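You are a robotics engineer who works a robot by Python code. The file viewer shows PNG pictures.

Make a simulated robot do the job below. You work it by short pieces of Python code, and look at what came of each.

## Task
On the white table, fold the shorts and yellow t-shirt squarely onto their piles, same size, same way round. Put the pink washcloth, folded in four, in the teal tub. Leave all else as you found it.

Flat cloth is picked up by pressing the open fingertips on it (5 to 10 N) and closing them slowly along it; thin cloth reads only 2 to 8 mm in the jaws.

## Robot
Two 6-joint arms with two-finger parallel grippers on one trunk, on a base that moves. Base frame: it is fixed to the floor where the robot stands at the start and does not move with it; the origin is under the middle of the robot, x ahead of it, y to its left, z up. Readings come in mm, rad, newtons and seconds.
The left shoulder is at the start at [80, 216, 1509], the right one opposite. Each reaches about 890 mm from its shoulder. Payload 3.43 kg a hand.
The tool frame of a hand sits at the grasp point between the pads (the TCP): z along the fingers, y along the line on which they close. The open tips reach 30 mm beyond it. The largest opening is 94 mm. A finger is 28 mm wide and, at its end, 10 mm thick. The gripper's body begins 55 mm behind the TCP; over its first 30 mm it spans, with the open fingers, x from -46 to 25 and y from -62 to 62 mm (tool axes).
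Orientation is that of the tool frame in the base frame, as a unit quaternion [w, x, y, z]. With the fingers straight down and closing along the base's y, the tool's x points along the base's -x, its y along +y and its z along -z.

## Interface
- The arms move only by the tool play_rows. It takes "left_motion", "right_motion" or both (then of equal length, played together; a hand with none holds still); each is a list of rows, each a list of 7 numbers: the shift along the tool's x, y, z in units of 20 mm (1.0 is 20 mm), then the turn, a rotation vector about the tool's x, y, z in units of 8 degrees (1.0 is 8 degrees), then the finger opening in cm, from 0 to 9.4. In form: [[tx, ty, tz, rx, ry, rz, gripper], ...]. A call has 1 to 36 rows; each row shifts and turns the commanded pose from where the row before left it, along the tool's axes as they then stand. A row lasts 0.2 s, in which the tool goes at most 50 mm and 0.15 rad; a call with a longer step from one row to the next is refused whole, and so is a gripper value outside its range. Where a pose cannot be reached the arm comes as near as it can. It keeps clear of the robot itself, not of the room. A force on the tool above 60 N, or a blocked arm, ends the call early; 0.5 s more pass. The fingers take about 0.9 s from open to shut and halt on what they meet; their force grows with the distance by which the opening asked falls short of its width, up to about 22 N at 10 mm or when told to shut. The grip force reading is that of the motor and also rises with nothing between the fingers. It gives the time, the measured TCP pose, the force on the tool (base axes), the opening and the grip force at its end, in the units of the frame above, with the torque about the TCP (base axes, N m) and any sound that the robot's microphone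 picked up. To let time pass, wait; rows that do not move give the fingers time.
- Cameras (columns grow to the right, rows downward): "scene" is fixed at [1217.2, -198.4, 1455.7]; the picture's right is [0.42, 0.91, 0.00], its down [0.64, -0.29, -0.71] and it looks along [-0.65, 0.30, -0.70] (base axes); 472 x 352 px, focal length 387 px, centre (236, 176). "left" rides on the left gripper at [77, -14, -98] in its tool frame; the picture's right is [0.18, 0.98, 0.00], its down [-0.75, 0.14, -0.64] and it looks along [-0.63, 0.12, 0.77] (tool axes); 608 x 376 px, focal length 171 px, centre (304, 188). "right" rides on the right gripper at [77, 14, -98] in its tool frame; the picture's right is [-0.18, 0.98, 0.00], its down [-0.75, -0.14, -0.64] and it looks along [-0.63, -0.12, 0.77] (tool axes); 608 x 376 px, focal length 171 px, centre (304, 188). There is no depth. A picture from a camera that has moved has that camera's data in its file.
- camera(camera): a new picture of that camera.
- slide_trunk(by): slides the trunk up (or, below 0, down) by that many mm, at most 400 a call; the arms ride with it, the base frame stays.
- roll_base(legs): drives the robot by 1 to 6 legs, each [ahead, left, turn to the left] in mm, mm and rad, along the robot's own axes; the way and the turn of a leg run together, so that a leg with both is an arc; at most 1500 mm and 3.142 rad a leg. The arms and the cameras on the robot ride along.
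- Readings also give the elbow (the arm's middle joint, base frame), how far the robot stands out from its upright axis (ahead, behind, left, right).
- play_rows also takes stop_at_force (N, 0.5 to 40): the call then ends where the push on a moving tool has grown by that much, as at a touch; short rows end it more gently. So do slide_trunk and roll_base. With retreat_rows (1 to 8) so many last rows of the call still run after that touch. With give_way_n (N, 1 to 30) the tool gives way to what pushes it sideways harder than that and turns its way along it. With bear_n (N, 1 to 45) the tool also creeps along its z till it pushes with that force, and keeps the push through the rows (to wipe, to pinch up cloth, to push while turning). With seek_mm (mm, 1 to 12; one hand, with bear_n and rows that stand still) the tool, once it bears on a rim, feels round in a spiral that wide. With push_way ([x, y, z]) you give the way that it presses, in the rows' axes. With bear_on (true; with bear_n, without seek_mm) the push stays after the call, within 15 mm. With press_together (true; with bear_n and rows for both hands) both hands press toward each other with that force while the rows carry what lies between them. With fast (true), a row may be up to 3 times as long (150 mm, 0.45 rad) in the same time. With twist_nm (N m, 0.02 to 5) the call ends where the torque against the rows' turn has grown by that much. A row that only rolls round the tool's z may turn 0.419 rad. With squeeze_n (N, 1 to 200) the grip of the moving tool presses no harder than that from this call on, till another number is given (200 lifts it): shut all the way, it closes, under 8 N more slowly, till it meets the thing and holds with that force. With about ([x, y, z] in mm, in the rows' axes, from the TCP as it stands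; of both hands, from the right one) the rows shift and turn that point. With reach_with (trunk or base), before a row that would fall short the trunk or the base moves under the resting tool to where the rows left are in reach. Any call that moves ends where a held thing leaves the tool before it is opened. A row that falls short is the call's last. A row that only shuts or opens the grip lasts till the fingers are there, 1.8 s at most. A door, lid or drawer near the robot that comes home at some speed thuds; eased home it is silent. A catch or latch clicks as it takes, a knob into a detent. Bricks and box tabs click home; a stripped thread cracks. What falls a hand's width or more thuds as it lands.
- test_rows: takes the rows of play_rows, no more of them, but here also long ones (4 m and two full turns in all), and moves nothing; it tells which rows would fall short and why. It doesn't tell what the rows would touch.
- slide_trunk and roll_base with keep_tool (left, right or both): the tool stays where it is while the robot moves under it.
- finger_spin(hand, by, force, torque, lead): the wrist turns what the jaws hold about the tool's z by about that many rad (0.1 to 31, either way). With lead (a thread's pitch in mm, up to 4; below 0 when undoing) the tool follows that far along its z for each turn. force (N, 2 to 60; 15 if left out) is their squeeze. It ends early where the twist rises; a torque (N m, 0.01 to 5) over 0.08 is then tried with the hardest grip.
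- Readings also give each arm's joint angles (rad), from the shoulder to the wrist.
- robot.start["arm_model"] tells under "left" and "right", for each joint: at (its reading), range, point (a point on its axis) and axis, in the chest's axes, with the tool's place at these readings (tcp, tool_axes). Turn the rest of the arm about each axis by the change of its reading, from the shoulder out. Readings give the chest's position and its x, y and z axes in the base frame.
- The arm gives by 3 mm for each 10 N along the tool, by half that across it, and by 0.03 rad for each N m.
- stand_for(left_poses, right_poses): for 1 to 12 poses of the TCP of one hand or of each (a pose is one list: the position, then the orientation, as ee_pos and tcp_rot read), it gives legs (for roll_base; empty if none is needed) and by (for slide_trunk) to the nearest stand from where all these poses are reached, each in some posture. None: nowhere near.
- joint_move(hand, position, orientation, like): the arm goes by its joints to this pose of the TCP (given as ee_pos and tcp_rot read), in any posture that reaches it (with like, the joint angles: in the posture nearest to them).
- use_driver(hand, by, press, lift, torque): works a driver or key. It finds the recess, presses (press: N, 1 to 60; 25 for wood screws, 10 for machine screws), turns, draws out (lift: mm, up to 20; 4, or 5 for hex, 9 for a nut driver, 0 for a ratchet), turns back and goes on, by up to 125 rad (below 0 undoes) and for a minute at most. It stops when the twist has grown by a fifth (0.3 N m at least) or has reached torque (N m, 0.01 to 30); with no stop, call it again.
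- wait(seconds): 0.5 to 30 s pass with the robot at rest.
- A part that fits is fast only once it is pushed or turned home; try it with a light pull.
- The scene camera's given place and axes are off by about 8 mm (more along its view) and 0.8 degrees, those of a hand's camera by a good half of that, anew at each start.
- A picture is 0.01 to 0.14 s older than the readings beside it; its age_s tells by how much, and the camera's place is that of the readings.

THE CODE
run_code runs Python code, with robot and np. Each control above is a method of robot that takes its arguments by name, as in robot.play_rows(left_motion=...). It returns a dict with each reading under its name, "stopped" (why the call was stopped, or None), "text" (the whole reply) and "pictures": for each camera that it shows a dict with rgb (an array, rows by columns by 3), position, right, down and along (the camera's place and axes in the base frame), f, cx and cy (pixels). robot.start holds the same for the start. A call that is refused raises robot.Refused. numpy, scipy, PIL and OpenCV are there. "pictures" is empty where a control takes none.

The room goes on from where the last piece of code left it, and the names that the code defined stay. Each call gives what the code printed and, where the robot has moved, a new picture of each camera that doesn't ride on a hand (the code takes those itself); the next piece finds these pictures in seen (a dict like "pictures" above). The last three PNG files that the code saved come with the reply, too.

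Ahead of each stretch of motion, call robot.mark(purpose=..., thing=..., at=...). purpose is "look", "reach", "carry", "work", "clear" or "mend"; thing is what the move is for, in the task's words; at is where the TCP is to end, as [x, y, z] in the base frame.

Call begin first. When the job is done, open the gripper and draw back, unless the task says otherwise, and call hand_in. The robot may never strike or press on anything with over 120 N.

Request:
begin()

```text
The code runs in /workdir/runs/start0.
t: 0.0
left_ee_pos: [474.6, 292.2, 1042.4]
left_tcp_rot: [0.002, -0.002, 1.0, -0.001]
left_ft_force: [0.0, 0.0, 0.0]
left_ft_torque: [0.0, 0.0, 0.0]
left_grip_width: 94.0
left_grip_force: 0.0
left_joint angles: [0.192, 0.161, 0.0, 1.813, 0.002, -1.972, -0.188]
left_elbow: [173.0, 234.0, 1157.0]
right_ee_pos: [523.4, -177.1, 1037.3]
right_tcp_rot: [0.0, 0.0, 1.0, -0.001]
right_ft_force: [0.0, 0.0, 0.0]
right_ft_torque: [0.0, 0.0, 0.0]
right_grip_width: 94.0
right_grip_force: 0.0
right_joint angles: [-0.087, 0.274, 0.0, 1.642, -0.002, -1.918, 0.087]
right_elbow: [213.0, -204.0, 1170.0]
trunk travel left (down, up): [-840.0, 0.0]
robot x, y, heading: [-1.6, -1.9, 0.005]
stands out: [570.0, 330.0, 350.0, 300.0]
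chest position: [0.3, -0.0, 1508.4]
chest axes: [[1.0, 0.0, -0.0002], [0.0, 1.0, 0.0], [0.0002, 0.0, 1.0]]
at 0 s; pictures: scene
```

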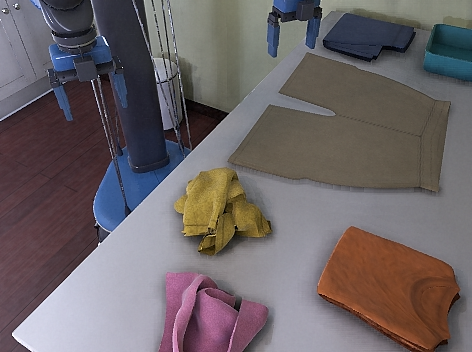

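```python
from PIL import Image
import json
print({k:v for k,v in robot.start.items() if k not in('pictures','text')})
def save(p,name,s=2):
    im=Image.fromarray(p['rgb']); im=im.resize((im.width*s,im.height*s),Image.LANCZOS); im.save(name)
P={}
for c in ['scene','left','right']:
    r=robot.camera(camera=c); p=r['pictures'][c]; P[c]=p
    print(c,{k:v for k,v in p.items() if k!='rgb'})
    save(p,c+'.png',3 if c=='scene' else 2)
```

```text
{'stopped': None, 't': 0.0, 'left_ee_pos': [474.6, 292.2, 1042.4], 'left_tcp_rot': [0.002, -0.002, 1.0, -0.001], 'left_ft_force': [0.0, 0.0, 0.0], 'left_ft_torque': [0.0, 0.0, 0.0], 'left_grip_width': 94.0, 'left_grip_force': 0.0, 'left_joint angles': [0.192, 0.161, 0.0, 1.813, 0.002, -1.972, -0.188], 'left_elbow': [173.0, 234.0, 1157.0], 'right_ee_pos': [523.4, -177.1, 1037.3], 'right_tcp_rot': [0.0, 0.0, 1.0, -0.001], 'right_ft_force': [0.0, 0.0, 0.0], 'right_ft_torque': [0.0, 0.0, 0.0], 'right_grip_width': 94.0, 'right_grip_force': 0.0, 'right_joint angles': [-0.087, 0.274, 0.0, 1.642, -0.002, -1.918, 0.087], 'right_elbow': [213.0, -204.0, 1170.0], 'trunk travel left (down, up)': [-840.0, 0.0], 'robot x, y, heading': [-1.6, -1.9, 0.005], 'stands out': [570.0, 330.0, 350.0, 300.0], 'chest position': [0.3, -0.0, 1508.4], 'chest axes': [[1.0, 0.0, -0.0002], [0.0, 1.0, 0.0], [0.0002, 0.0, 1.0]], 'arm_model': {'left': {'at': [0.19268, 0.16092, 0.0, 1.8141, 0.00227, -1.97222, -0.1885], 'range': [[-1.8675, 1.8675], [-1.15192, 2.16421], [0.0, 0.0], [0.03491, 2.56563], [-2.86234, 2.86234], [-2.00713, 2.00713], [-3.00197, 3.00197]], 'point': [[79.6, 215.6, 102.1], [79.7, 215.6, 0.2], [96.8, 218.9, -107.1], [172.6, 233.7, -351.6], [278.6, 254.4, -345.6], [473.4, 292.4, -260.6], [473.7, 292.3, -330.6]], 'axis': [[-0.0002, 0.0, 1.0], [0.1915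, -0.9815, 0.0], [0.0, 0.0, 0.0], [0.1915, -0.9815, 0.0], [-0.9023, -0.1761, -0.3936], [0.1907, -0.9816, 0.002], [-0.0035, 0.0014, 1.0]], 'slides': [False, False, False, False, False, False, False], 'tcp': [474.1, 292.1, -465.6], 'tool_axes': [[-1.0, -0.0034, -0.0035], [-0.0034, 1.0, -0.0014], [0.0035, -0.0014, -1.0]]}, 'right': {'at': [-0.08727, 0.27384, 0.0, 1.64305, -0.0014, -1.91724, 0.08727], 'range': [[-1.8675, 1.8675], [-1.15192, 2.16421], [0.0, 0.0], [0.03491, 2.56563], [-2.86234, 2.86234], [-2.00713, 2.00713], [-3.00197, 3.00197]], 'point': [[79.6, -215.7, 102.1], [79.7, -215.7, 0.2], [109.0, -213.1, -104.4], [212.9, -204.0, -338.7], [320.6, -194.6, -339.0], [523.0, -176.9, -265.7], [523.0, -176.9, -335.7]], 'axis': [[0.0002, 0.0, -1.0], [0.0872, -0.9962, 0.0], [0.0, 0.0, 0.0], [0.0872, -0.9962, 0.0], [0.937, 0.082, 0.3395], [0.0867, -0.9962, 0.0013], [0.0, -0.0013, -1.0]], 'slides': [False, False, False, False, False, False, False], 'tcp': [523.0, -177.1, -470.7], 'tool_axes': [[-1.0, 0.0004, 0.0], [0.0004, 1.0, -0.0013], [0.0, -0.0013, -1.0]]}}}
scene {'position': array([1217.2, -198.4, 1455.7]), 'right': array([0.4166, 0.9091, 0.    ]), 'down': array([ 0.6369, -0.2919, -0.7135]), 'along': array([-0.6487,  0.2972, -0.7006]), 'f': 387.3, 'cx': 236.0, 'cy': 176.0, 'age_s': 0.027}
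left {'position': array([ 398.4,  277.9, 1139.1]), 'right': array([-0.1876,  0.9823, -0.0022]), 'down': array([0.751 , 0.1449, 0.6443]), 'along': array([ 0.6331,  0.1192, -0.7648]), 'f': 171.0, 'cx': 304.0, 'cy': 188.0, 'age_s': 0.018}
right {'position': array([ 445. , -162.5, 1134.9]), 'right': array([ 0.1842,  0.9829, -0.0017]), 'down': array([ 0.7538, -0.1401,  0.642 ]), 'along': array([ 0.6307, -0.1195, -0.7667]), 'f': 171.0, 'cx': 304.0, 'cy': 188.0, 'age_s': 0.015}
at 0 s; pictures: scene.png, left.png, right.png
```

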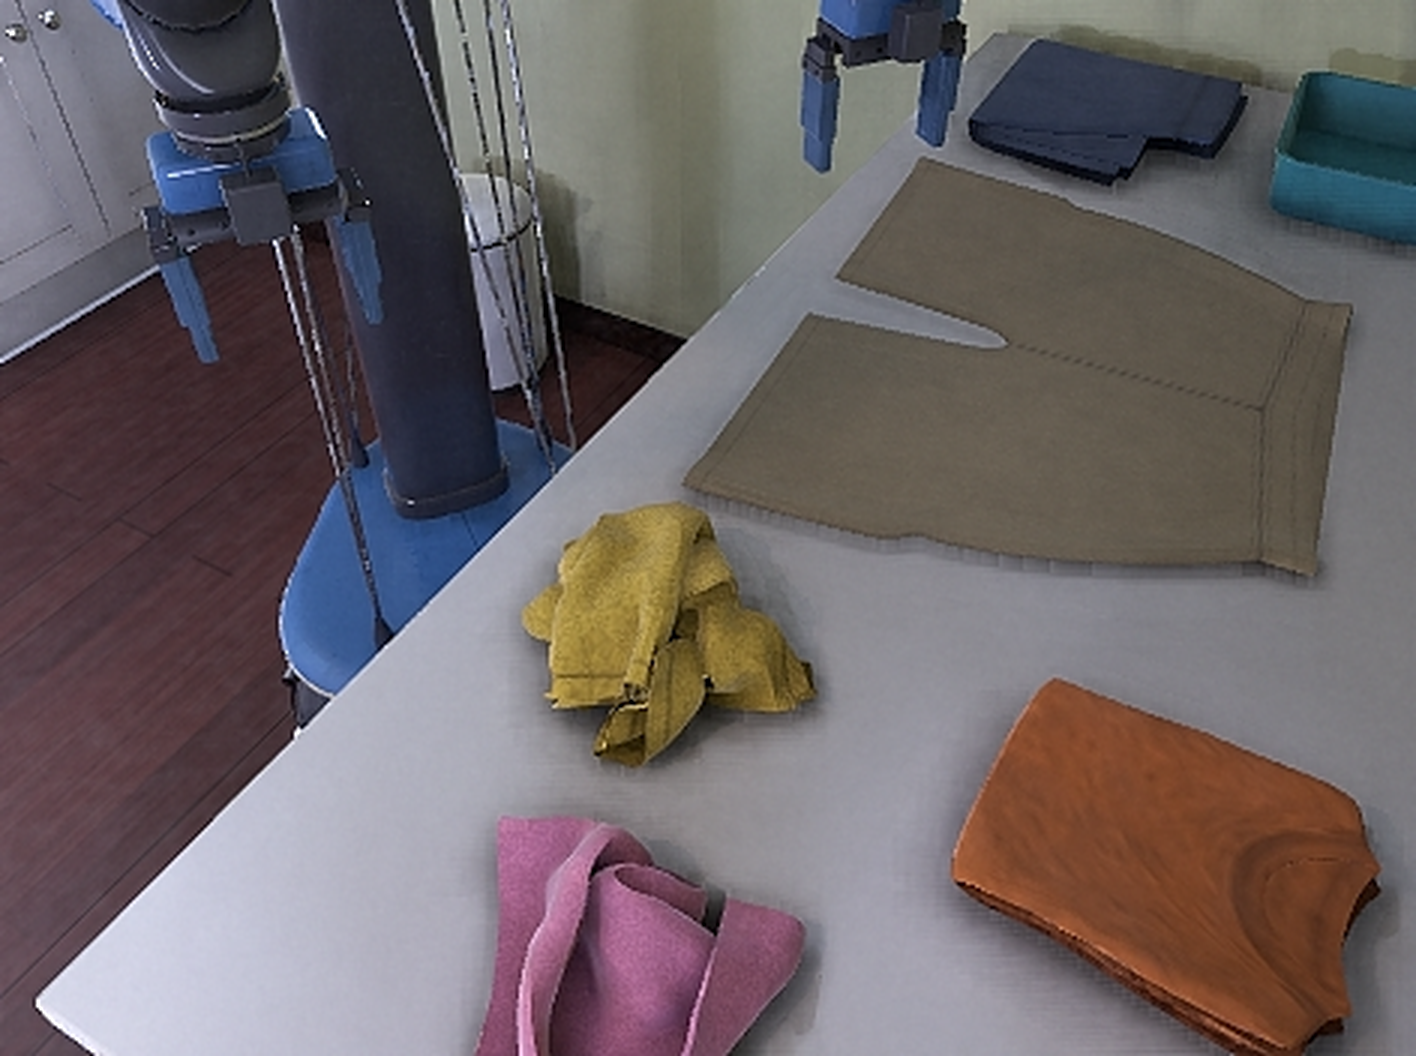

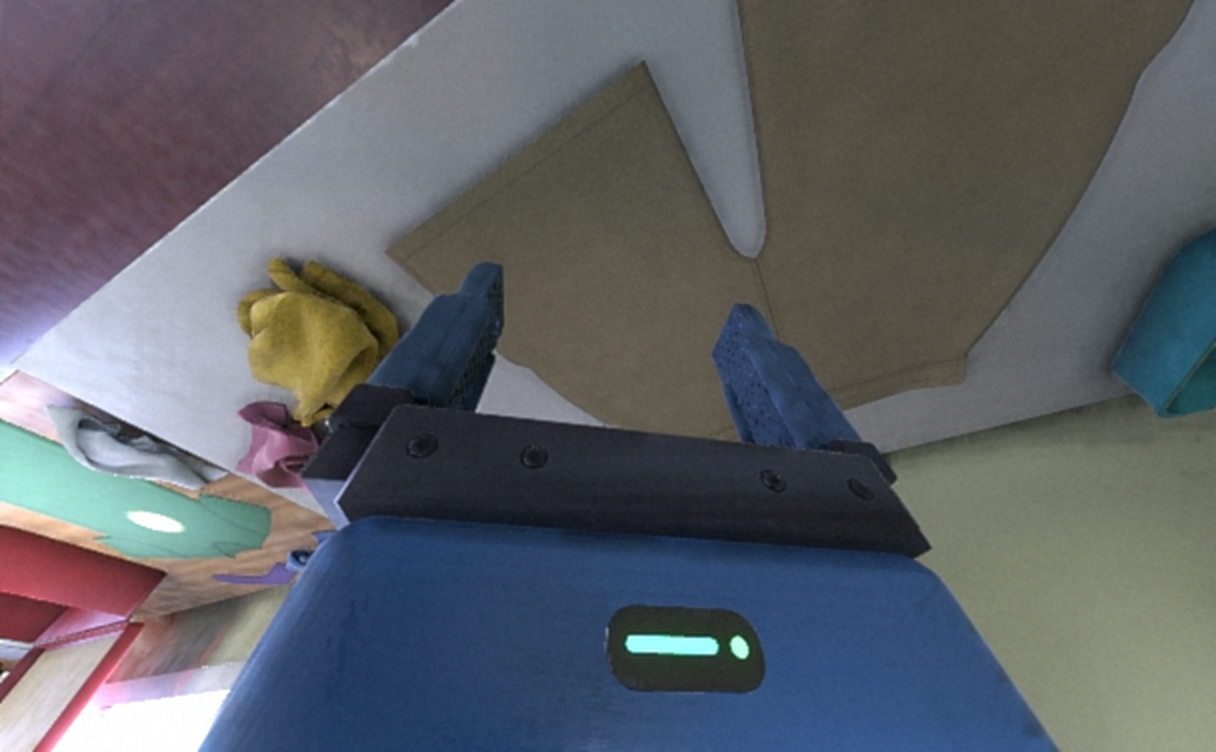

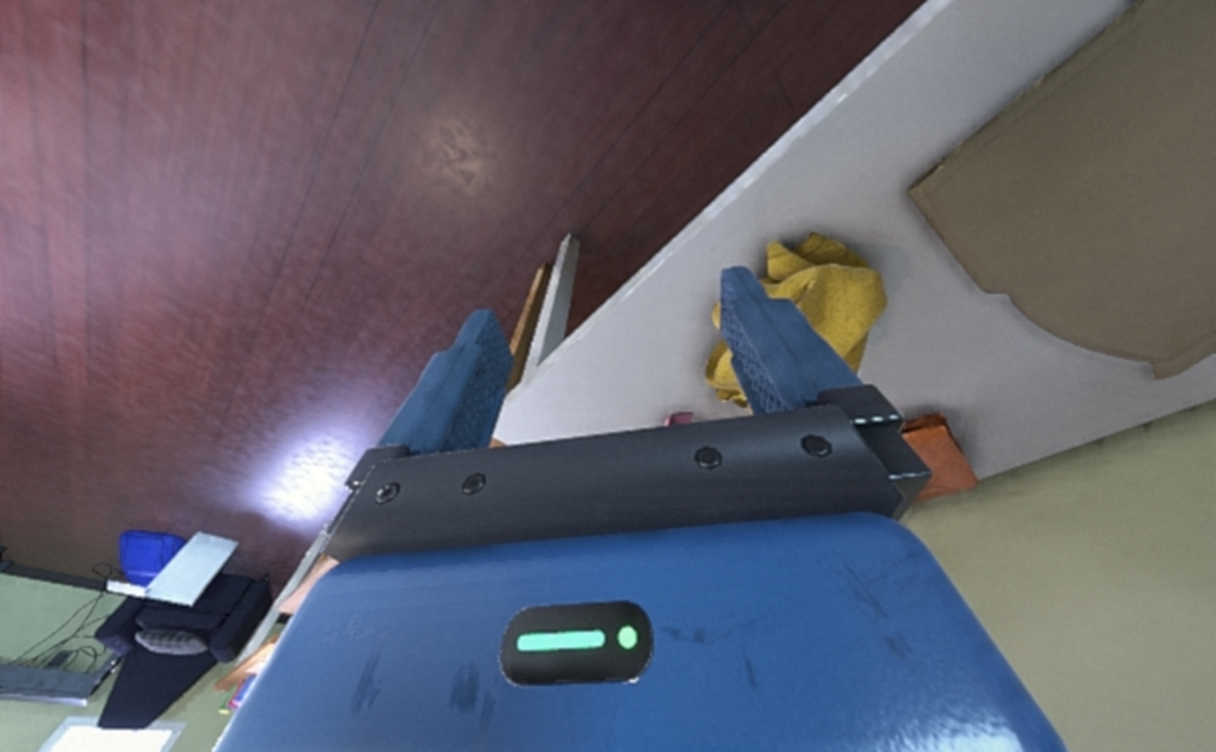

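```python
def ray(p,u,v):
    d=np.array(p['along'])+np.array(p['right'])*(u-p['cx'])/p['f']+np.array(p['down'])*(v-p['cy'])/p['f']
    return np.array(p['position'],float),d/np.linalg.norm(d)
def tri(*obs):
    A=np.zeros((3,3));b=np.zeros(3);R=[]
    for p,u,v in obs:
        o,d=ray(p,u,v);M=np.eye(3)-np.outer(d,d);A+=M;b+=M@o;R.append((o,M))
    x=np.linalg.solve(A,b)
    return x.round(1),[round(float(np.linalg.norm(M@(x-o))),1) for o,M in R]
def onz(p,u,v,z):
    o,d=ray(p,u,v);return o+d*(z-o[2])/d[2]
def proj(p,X):
    X=np.asarray(X,float)-p['position']
    z=X@p['along'];return np.stack([p['cx']+p['f']*(X@p['right'])/z,p['cy']+p['f']*(X@p['down'])/z],-1)
S,L,R=P['scene'],P['left'],P['right']
print(tri((S,683/3,485/3),(L,194,125.5),(R,454,95)))
print(tri((S,810/3,313/3),(L,321.5,30.5)))
print(tri((S,1007/3,344/3),(L,376,128.5)))
print(tri((S,1316/3,575/3),(R,578.5,189)))
print(tri((S,1352/3,305/3),(L,482.5,191)))
print(tri((S,36/3,1003/3),(L,8,183)))
```

```text
(array([559.1,  83.2, 801.1]), [3.2, 3.5, 0.9])
(array([378.5, 298.2, 802. ]), [1.2, 1.2])
(array([499.6, 445.1, 799. ]), [1.4, 1.4])
(array([854.9, 482.4, 799.3]), [3.0, 3.0])
(array([597.1, 784.9, 807.1]), [1.7, 1.7])
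(array([ 806.7, -423.5,  799.5]), [6.2, 6.2])
at 0 s; pictures: none, as the robot has not moved
```

```python
import cv2
ZT=798
for uv in [(36,1003),(690,340),(997,34),(1290,92),(100,1055)]:
    print(uv,onz(S,uv[0]/3,uv[1]/3,ZT).round())
for uv in [(458,0),(200,205),(16,366),(310,490),(890,451),(1120,400)]:
    print('L',uv,onz(L,uv[0]/2,uv[1]/2,ZT).round())
for uv in [(940,0),(520,392),(975,480),(1216,398)]:
    print('R',uv,onz(R,uv[0]/2,uv[1]/2,ZT).round())
```

```text
(36, 1003) [ 800. -429.  798.]
(690, 340) [365. 173. 798.]
(997, 34) [-134.  874.  798.]
(1290, 92) [ 185. 1112.  798.]
(100, 1055) [ 846. -398.  798.]
L (458, 0) [373. 169. 798.]
L (200, 205) [550. -76. 798.]
L (16, 366) [ 808. -416.  798.]
L (310, 490) [1050. -151.  798.]
L (890, 451) [749. 802. 798.]
L (1120, 400) [ 589. 1033.  798.]
R (940, 0) [441.  63. 798.]
R (520, 392) [ 728. -336.  798.]
R (975, 480) [1066.  362.  798.]
R (1216, 398) [911. 586. 798.]
at 0 s; pictures: none, as the robot has not moved
```

```python
from PIL import ImageDraw
TH=np.arctan2(0.5826,0.8127)
U=np.array([np.cos(TH),np.sin(TH),0]);V=np.array([-np.sin(TH),np.cos(TH),0]);Z=np.array([0,0,1.])
def W(u,v,z): return u*U+v*V+z*Z
def T(x): x=np.asarray(x,float);return np.array([x@U,x@V,x[2]])
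def top(p,name=None,z=ZT,ur=(330,1130),vr=(-880,880),s=0.8,grid=100,marks=()):
    # picture: up = +u, left = +v
    nu=int((ur[1]-ur[0])*s);nv=int((vr[1]-vr[0])*s)
    uu=ur[1]-np.arange(nu)/s;vv=vr[1]-np.arange(nv)/s
    X=uu[:,None,None]*U+vv[None,:,None]*V+z*Z
    D=X-p['position'];zz=D@p['along']
    px=p['cx']+p['f']*(D@p['right'])/zz;py=p['cy']+p['f']*(D@p['down'])/zz
    px[zz<=1]=-10
    im=cv2.remap(p['rgb'],(px-0.5).astype(np.float32),(py-0.5).astype(np.float32),cv2.INTER_CUBIC)
    if name is None: return im
    I=Image.fromarray(im);d=ImageDraw.Draw(I,'RGBA')
    if grid:
        for u in range(int(np.ceil(ur[0]/grid)*grid),int(ur[1]),grid):
            y=(ur[1]-u)*s;d.line([(0,y),(nv,y)],fill=(255,255,255,60));d.text((2,y),str(u),fill=(255,255,0,255))
        for v in range(int(np.ceil(vr[0]/grid)*grid),int(vr[1]),grid):
            x=(vr[1]-v)*s;d.line([(x,0),(x,nu)],fill=(255,255,255,60));d.text((x+2,2),str(v),fill=(255,255,0,255))
    for m in marks:
        x=(vr[1]-m[1])*s;y=(ur[1]-m[0])*s;d.ellipse([x-3,y-3,x+3,y+3],outline=(255,0,0,255))
    I.save(name);return im
top(S,'a.png');top(L,'b.png');top(R,'c.png');
```

```text
at 0 s; pictures: a.png, b.png, c.png
```

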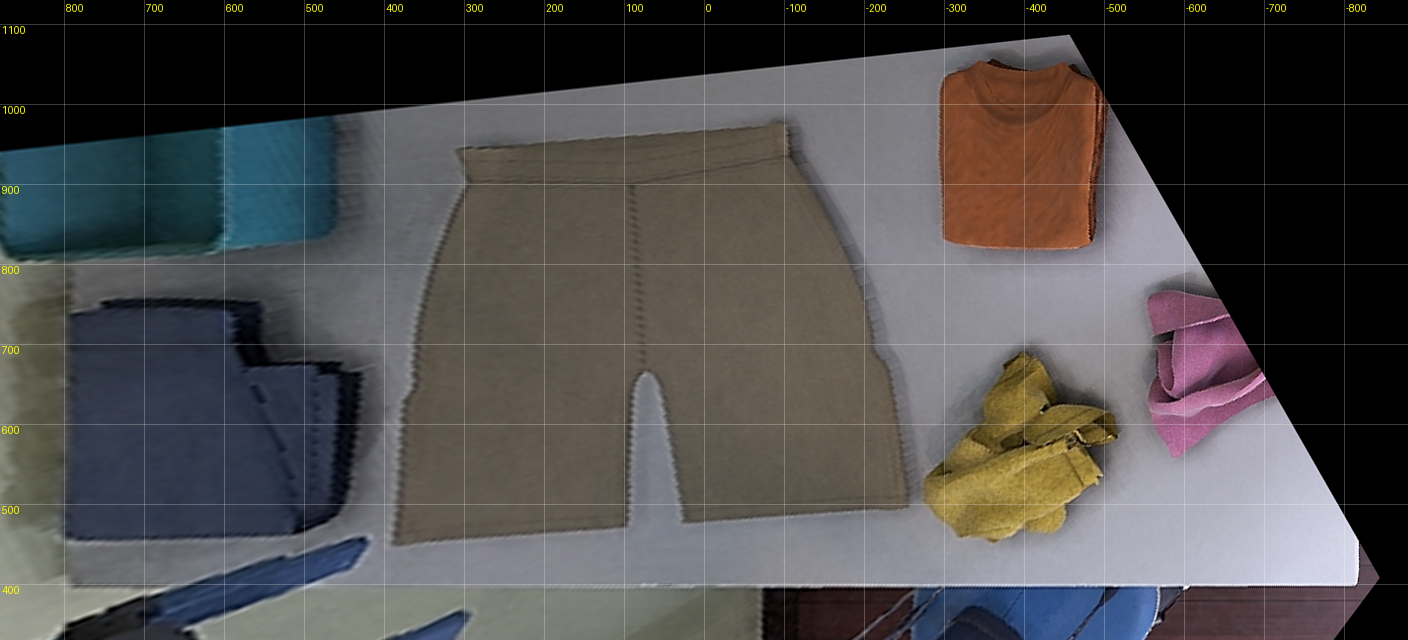

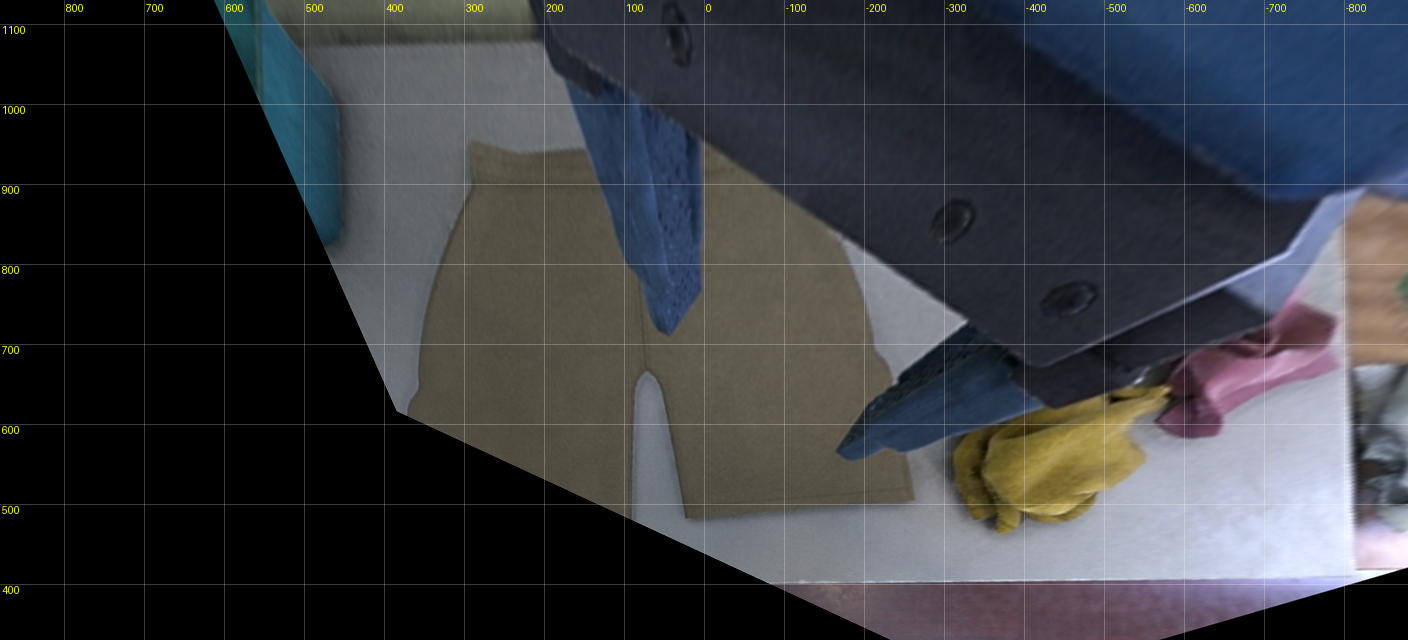

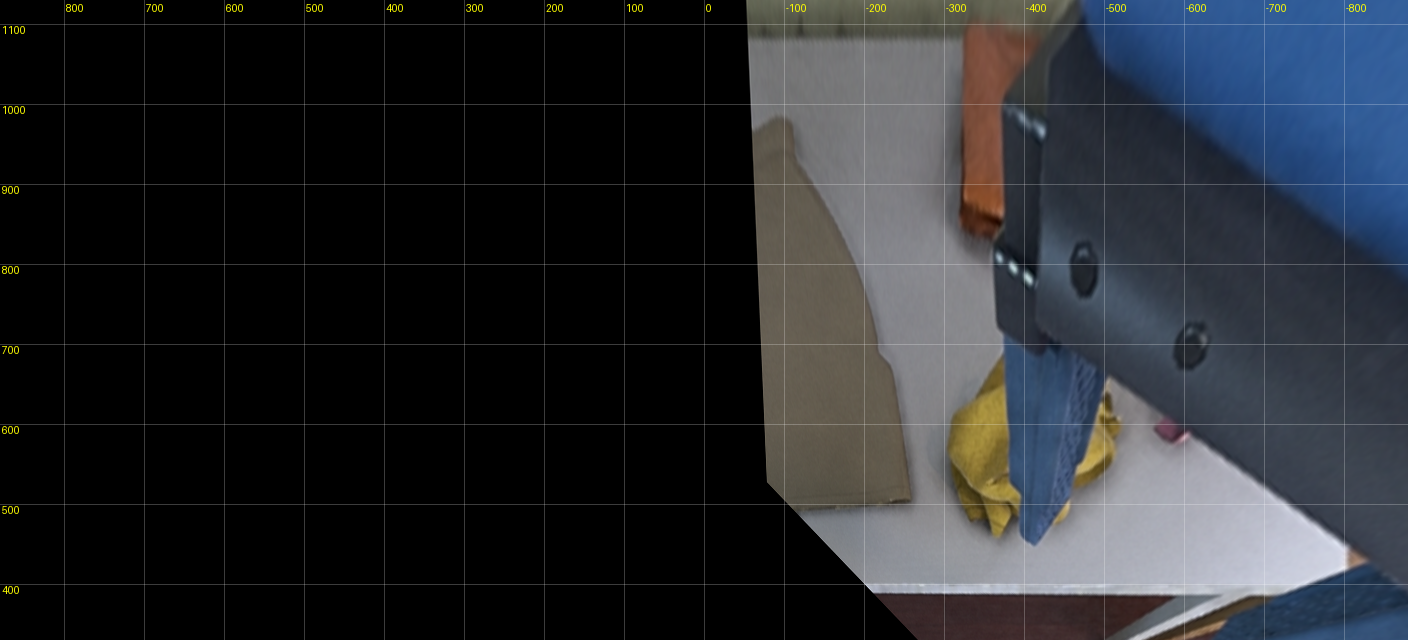

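```python
import datetime
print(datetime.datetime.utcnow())
def crop(p,box,name,s=8,gain=1.0,gamma=1.0):
    a=p['rgb'][box[1]:box[3],box[0]:box[2]].astype(float)/255
    a=np.clip(a*gain,0,1)**gamma
    im=Image.fromarray((a*255).astype(np.uint8));im.resize((im.width*s,im.height*s),Image.BICUBIC).save(name)
def avg(c,n=8):
    ps=[robot.camera(camera=c)['pictures'][c] for i in range(n)]
    p=dict(ps[-1]);p['rgb']=np.mean([q['rgb'] for q in ps],0).round().astype(np.uint8);return p
S=avg('scene')
crop(S,(310,0,430,75),'a.png',10,2.0,0.8)
crop(S,(305,215,472,352),'b.png',7,1.3)
crop(S,(150,155,290,352),'c.png',5,1.2)
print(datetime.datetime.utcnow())
```

```text
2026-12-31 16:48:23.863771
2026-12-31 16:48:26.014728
at 0 s; pictures: a.png, b.png, c.png
```

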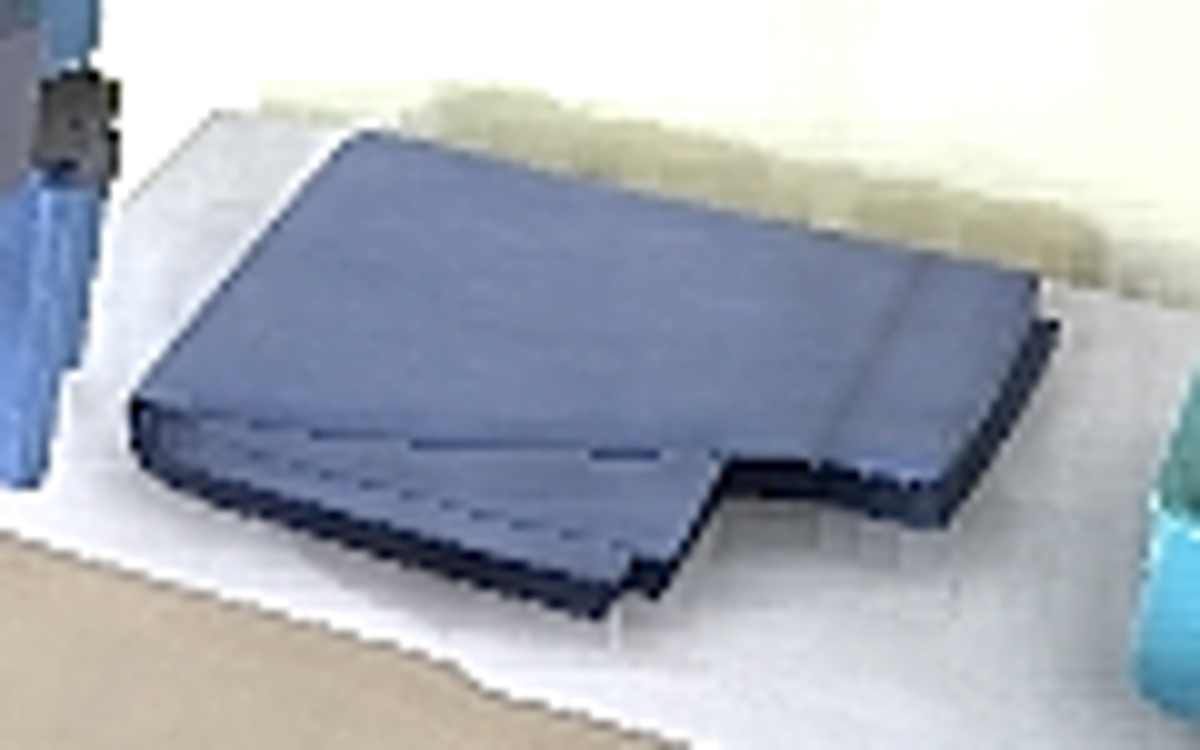

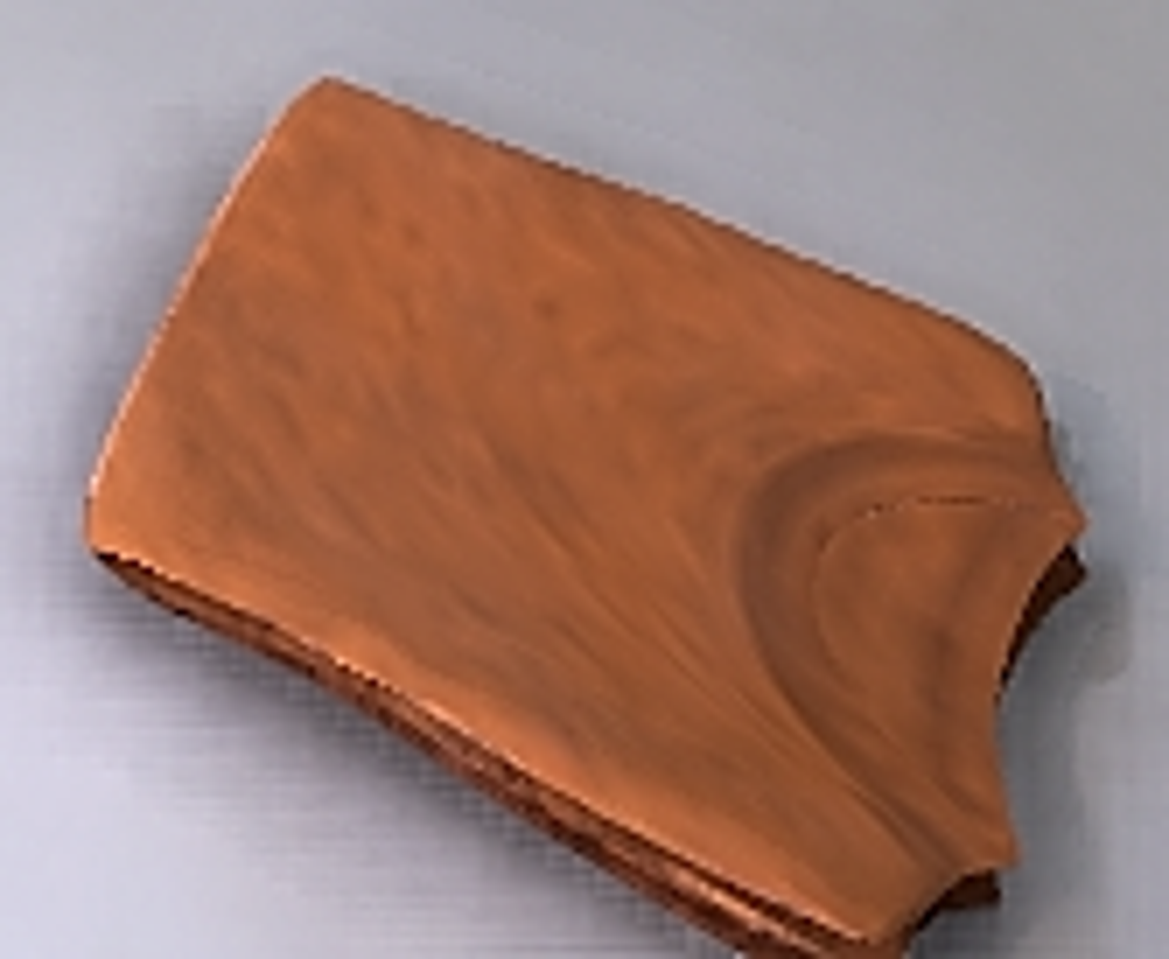

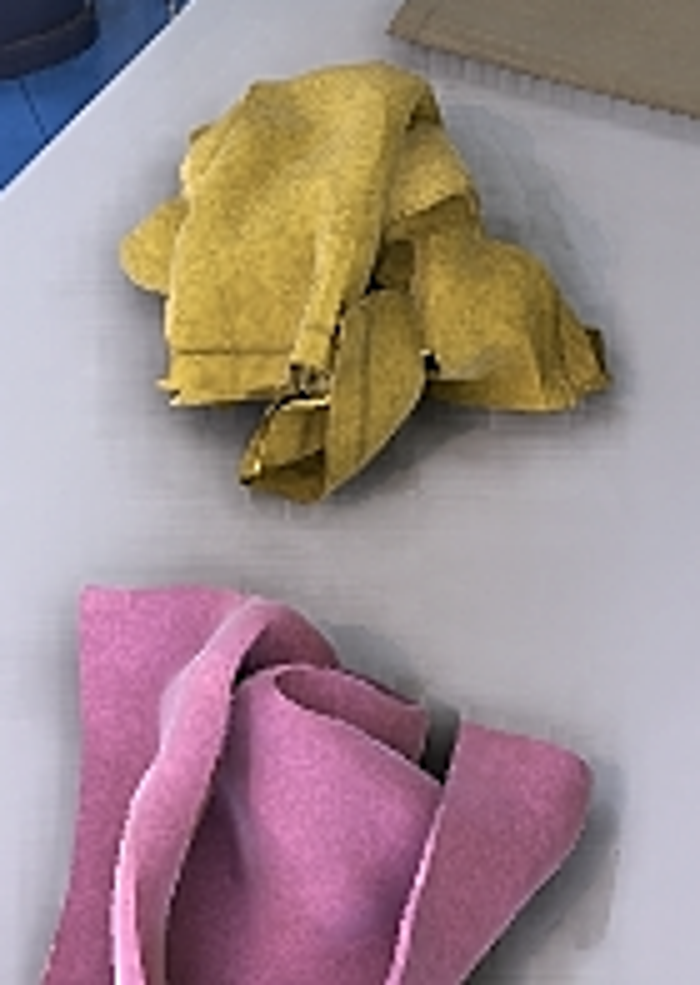

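```python
from scipy.spatial.transform import Rotation as Rot
from scipy.optimize import least_squares
AM=robot.start['arm_model']
def fk(h,q,full=False):
    m=AM[h];Rm=np.eye(3);t=np.zeros(3);pts=[]
    for i in range(7):
        p=np.array(m['point'][i]);a=np.array(m['axis'][i]);pts.append(Rm@p+t)
        if np.linalg.norm(a)<0.5: continue
        Ri=Rot.from_rotvec(a/np.linalg.norm(a)*(q[i]-m['at'][i])).as_matrix()
        t=Rm@(p-Ri@p)+t;Rm=Rm@Ri
    P_=Rm@np.array(m['tcp'])+t;Rt=Rm@np.array(m['tool_axes']).T
    return (P_,Rt,np.array(pts)) if full else (P_,Rt)
IDX=[0,1,3,4,5,6]
def ik(h,p,Rt,q0=None):
    m=AM[h];rg=np.array(m['range'])[IDX]
    x0=np.array(m['at'] if q0 is None else q0)[IDX];x0=np.clip(x0,rg[:,0]+.031,rg[:,1]-.031)
    def f(x):
        q=np.zeros(7);q[IDX]=x;P_,R_=fk(h,q)
        return np.r_[P_-p,200*Rot.from_matrix(R_@Rt.T).as_rotvec()]
    s=least_squares(f,x0,bounds=(rg[:,0]+.03,rg[:,1]-.03),max_nfev=40)
    q=np.zeros(7);q[IDX]=s.x;return q,np.linalg.norm(s.fun)
for z in [150,200,250,300,350]:
    print(z,[onz(S,a/3,b/3,z)[:2].round() for a,b in [(445,512),(385,490),(507,480),(283,620),(335,692),(385,640),(555,475),(500,420),(360,460)]])
top(S,'a.png',z=825,ur=(400,1000),vr=(380,850),s=2,grid=50)
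top(S,'b.png',z=830,ur=(760,1100),vr=(-560,-240),s=2.5,grid=50)
top(S,'c.png',z=801,ur=(400,1030),vr=(-300,430),s=1.6,grid=50);
```

```text
150 [array([-204.,  -18.]), array([-297.,  -94.]), array([-236.,   97.]), array([ -77., -299.]), array([  89., -257.]), array([  24., -171.]), array([-215.,  175.]), array([-394.,  134.]), array([-390., -115.])]
200 [array([-149.,  -25.]), array([-239.,  -98.]), array([-181.,   86.]), array([ -28., -295.]), array([ 132., -255.]), array([  70., -172.]), array([-160.,  160.]), array([-332.,  122.]), array([-328., -118.])]
250 [array([-95., -32.]), array([-181., -102.]), array([-125.,   75.]), array([  22., -291.]), array([ 175., -252.]), array([ 115., -173.]), array([-105.,  146.]), array([-270.,  109.]), array([-266., -122.])]
300 [array([-41., -39.]), array([-123., -106.]), array([-69.,  63.]), array([  71., -288.]), array([ 218., -250.]), array([ 161., -174.]), array([-50., 132.]), array([-209.,   96.]), array([-205., -125.])]
350 [array([ 14., -46.]), array([ -65., -110.]), array([-14.,  52.]), array([ 121., -284.]), array([ 262., -248.]), array([ 207., -175.]), array([  5., 117.]), array([-147.,   83.]), array([-143., -128.])]
at 0 s; pictures: a.png, b.png, c.png
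```

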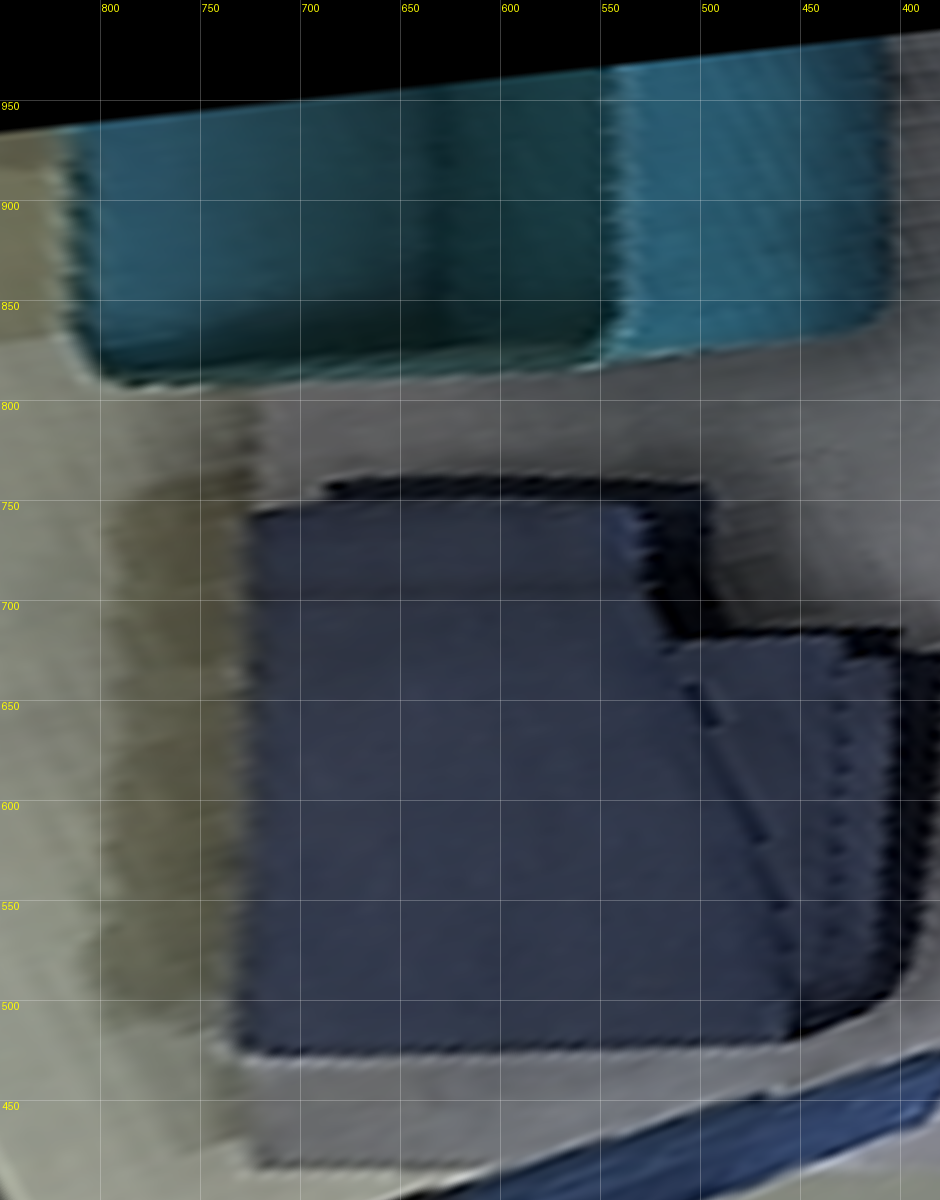

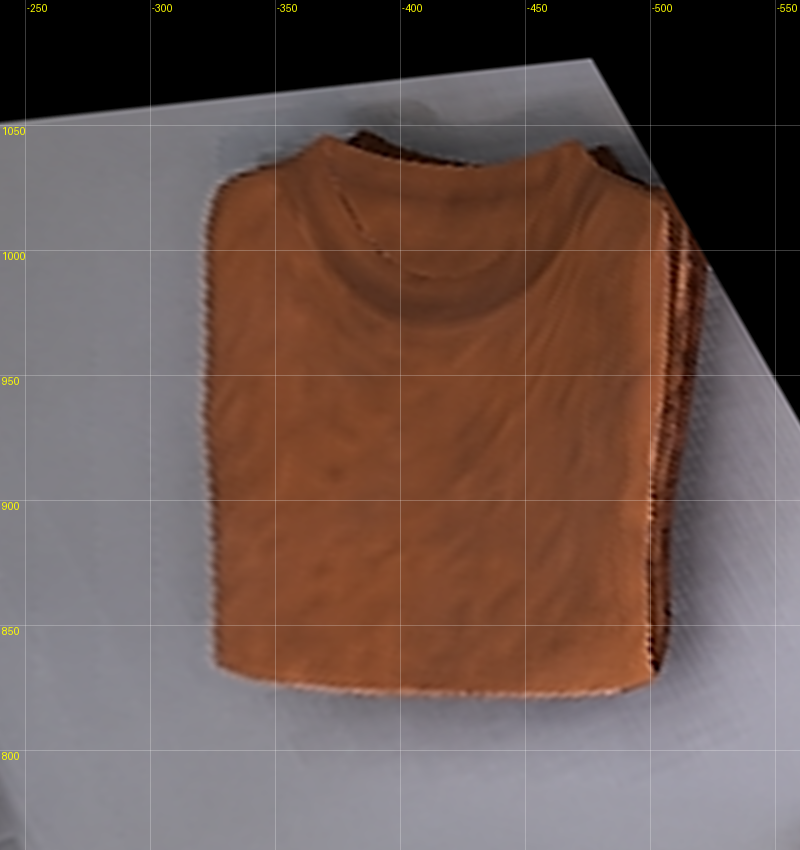

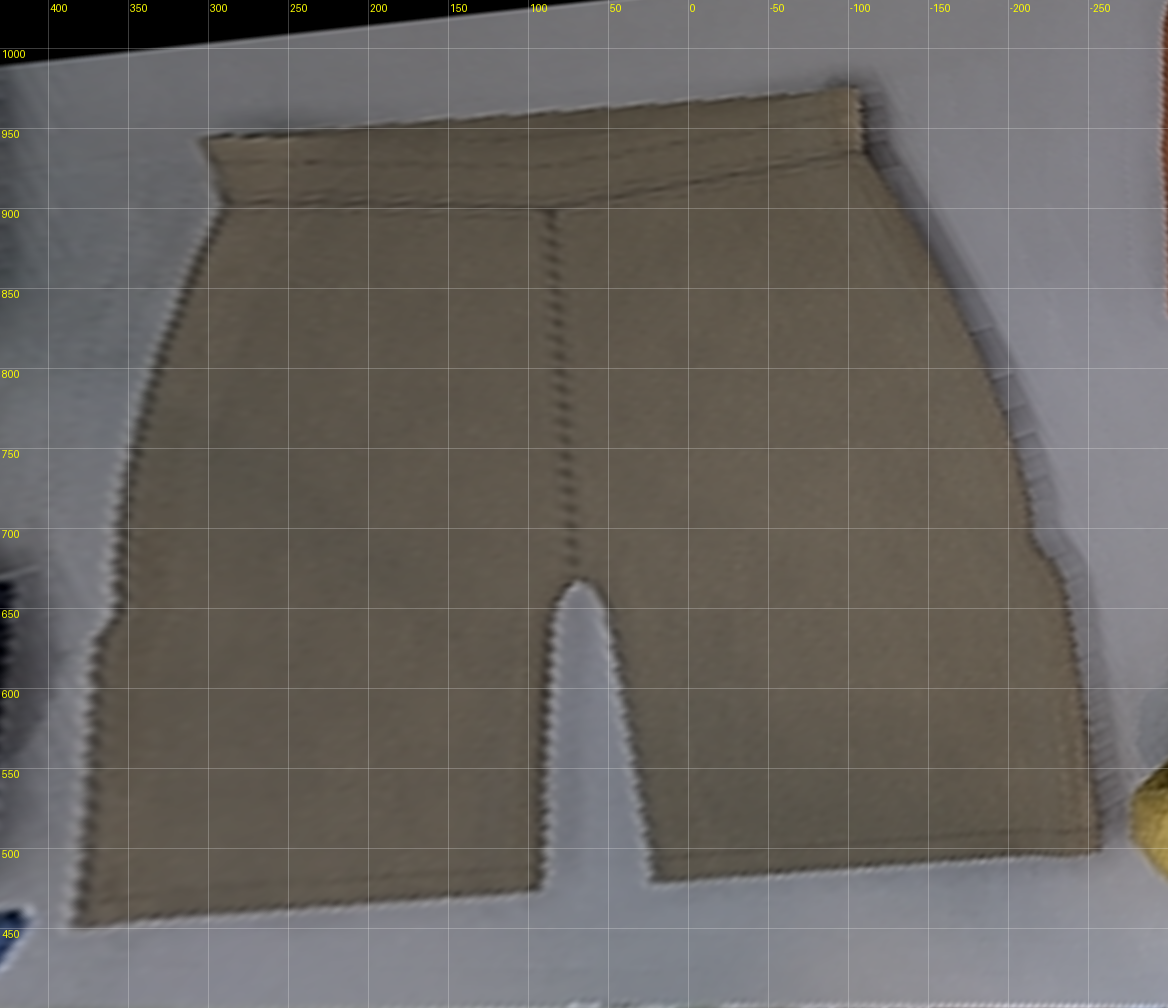

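```python
R0=np.diag([-1.,1,-1])
def ori(yaw=0,pitch=0,roll=0,spin=0):
    # degrees, in table axes; pitch: fingers point ahead; roll: fingers point left; spin: about the fingers (ccw seen from above)
    r=np.radians
    return Rot.from_euler('z',TH+r(yaw)).as_matrix()@Rot.from_euler('y',-r(pitch)).as_matrix()@Rot.from_euler('x',r(roll)).as_matrix()@Rot.from_euler('z',r(spin)).as_matrix()@R0
def quat(Rm):
    x,y,z,w=Rot.from_matrix(Rm).as_quat();return [float(w),float(x),float(y),float(z)]
def mat(q): return Rot.from_quat([q[1],q[2],q[3],q[0]]).as_matrix()
def pose(u,v,z,Rm): return [float(a) for a in W(u,v,z)]+quat(Rm)
for u in [800,900,950,1000,1050]:
    r=robot.stand_for(left_poses=[pose(u,250,830,ori())],right_poses=[pose(u,-150,830,ori())])
    print(u,r['text'])
    if r.get('legs'):
        l=r['legs']; print([T([a[0],a[1],0]).round() for a in l])
```

```text
800 legs: [[225.0, 150.0, 0.0], [0.0, 0.0, 0.524]]
by: -200.0
[array([270.,  -9.,   0.]), array([0., 0., 0.])]
900 legs: [[150.0, 225.0, 0.0], [0.0, 0.0, 0.524]]
by: -300.0
[array([253.,  95.,   0.]), array([0., 0., 0.])]
950 legs: None
by: None
1000 legs: None
by: None
1050 legs: None
by: None
at 0 s; pictures: scene
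```

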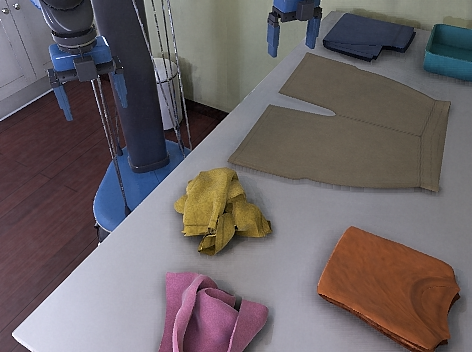

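```python
for (u,v,p) in [(930,250,0),(950,100,0),(980,0,0),(1000,0,0),(1040,0,30),(1080,0,30),(1100,100,30),(1050,-400,20)]:
    r=robot.stand_for(right_poses=[pose(u,v,830,ori(pitch=p))])
    l=r.get('legs'); print(u,v,p,None if not l else (T([l[0][0],l[0][1],0]).round(),l[-1][2]),r.get('by'))
def tochest(st,p,Rm):
    # st=(u,v,heading rel. table in deg, chest z)
    Rb=Rot.from_euler('z',TH+np.radians(st[2])).as_matrix();o=W(st[0],st[1],st[3])
    return Rb.T@(p-o),Rb.T@Rm,Rb,o
def chk(st,h,uvz,Rm,q0=None):
    p,Rc,Rb,o=tochest(st,W(*uvz),Rm);q,e=ik(h,p,Rc,q0)
    _,_,pts=fk(h,q,True);return q,e,np.array([T(Rb@a+o) for a in pts]+[uvz])
def segd(a,b,c,d):
    t=np.linspace(0,1,15)[:,None];A=a+(b-a)*t;B=c+(d-c)*t
    return np.linalg.norm(A[:,None]-B[None],axis=2).min()
def armd(pl,pr):
    I=[1,3,5,7];return min(segd(pl[I[i]],pl[I[i+1]],pr[I[j]],pr[I[j+1]]) for i in range(3) for j in range(3))
res=[]
for far in ['left','right']:
  near='right' if far=='left' else 'left'
  for hd in [-45,-30,-15,0,15,30,45]:
    for bv in [-200,-100,0,100,200,300]:
      for cz in [1300]:
        st=(240,bv,hd,cz);E=0;D=1e9
        for pf,pn in [((920,290,830),(490,375,830)),((950,-105,840),(535,-248,840))]:
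            q,e,a=chk(st,far,pf,ori(4,25));q2,e2,b=chk(st,near,pn,ori(4,0));E=max(E,e,e2);D=min(D,armd(a,b))
        if E<15: res.append((far,st,round(E,1),round(D)))
for r in sorted(res,key=lambda r:-r[3])[:15]: print(r)
```

```text
930 250 0 (array([236., 200.,   0.]), 1.571) -200.0
950 100 0 (array([236., 200.,   0.]), 1.047) -300.0
980 0 0 (array([209.,  35.,   0.]), 1.571) -300.0
1000 0 0 (array([209.,  35.,   0.]), 1.571) -300.0
1040 0 30 (array([253.,  95.,   0.]), 1.047) -400.0
1080 0 30 (array([209.,  35.,   0.]), 1.571) -500.0
1100 100 30 (array([236., 200.,   0.]), 1.571) -400.0
1050 -400 20 (array([ 244., -175.,    0.]), 1.571) -400.0
('left', (240, 100, -45, 1300), np.float64(0.6), 109)
('right', (240, 0, 45, 1300), np.float64(0.0), 86)
('left', (240, 200, -45, 1300), np.float64(0.0), 65)
('left', (240, 100, -30, 1300), np.float64(8.0), 64)
('right', (240, 0, 30, 1300), np.float64(3.9), 48)
('right', (240, -100, 45, 1300), np.float64(0.0), 47)
('left', (240, 100, -15, 1300), np.float64(9.5), 35)
('left', (240, 0, -15, 1300), np.float64(10.3), 34)
('left', (240, 200, -30, 1300), np.float64(9.4), 33)
('left', (240, 0, 0, 1300), np.float64(5.8), 24)
('right', (240, 100, 15, 1300), np.float64(2.6), 12)
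at 0 s; pictures: scene
```

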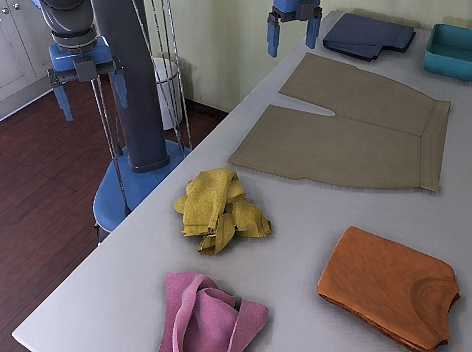

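```python
res=[]
for far,hds,bvs in [('left',[-45,-55,-65],[100,150,200,250,300]),('right',[45,55,65],[-150,-100,-50,0,50])]:
  near='right' if far=='left' else 'left'
  for hd in hds:
    for bv in bvs:
      for cz in [1250,1350]:
        st=(230,bv,hd,cz);E=[];D=[]
        for pf,pn,pp in [((915,285,830),(490,372,830),(10,0)),((945,-105,845),(535,-248,845),(25,25))]:
            q,e,a=chk(st,far,pf,ori(4,pp[0]));q2,e2,b=chk(st,near,pn,ori(4,pp[1]));E+=[round(e),round(e2)];D+=[round(armd(a,b))]
        if max(E)<8: res.append((far,st,E,D))
for r in sorted(res,key=lambda r:-min(r[3]))[:15]: print(r)
```

```text
('left', (230, 100, -55, 1350), [0, 0, 0, 0], [160, 332])
('left', (230, 100, -55, 1250), [0, 0, 0, 0], [158, 314])
('right', (230, 50, 45, 1350), [0, 0, 0, 0], [306, 157])
('right', (230, -50, 55, 1350), [0, 0, 0, 0], [332, 156])
('right', (230, -100, 65, 1350), [0, 0, 0, 0], [337, 151])
('right', (230, 0, 45, 1350), [0, 0, 0, 0], [326, 148])
('left', (230, 200, -65, 1350), [0, 0, 0, 0], [147, 356])
('left', (230, 150, -55, 1350), [0, 0, 0, 0], [143, 352])
('right', (230, -100, 65, 1250), [0, 0, 0, 0], [334, 142])
('left', (230, 200, -65, 1250), [0, 0, 0, 0], [141, 339])
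('left', (230, 150, -55, 1250), [0, 0, 0, 0], [137, 334])
('right', (230, -50, 45, 1350), [6, 0, 0, 0], [349, 133])
('left', (230, 100, -45, 1350), [0, 0, 0, 0], [131, 345])
('left', (230, 100, -45, 1250), [0, 0, 0, 0], [126, 327])
('right', (230, -100, 55, 1350), [6, 0, 0, 0], [354, 126])
at 0 s; pictures: none, as the robot has not moved
```

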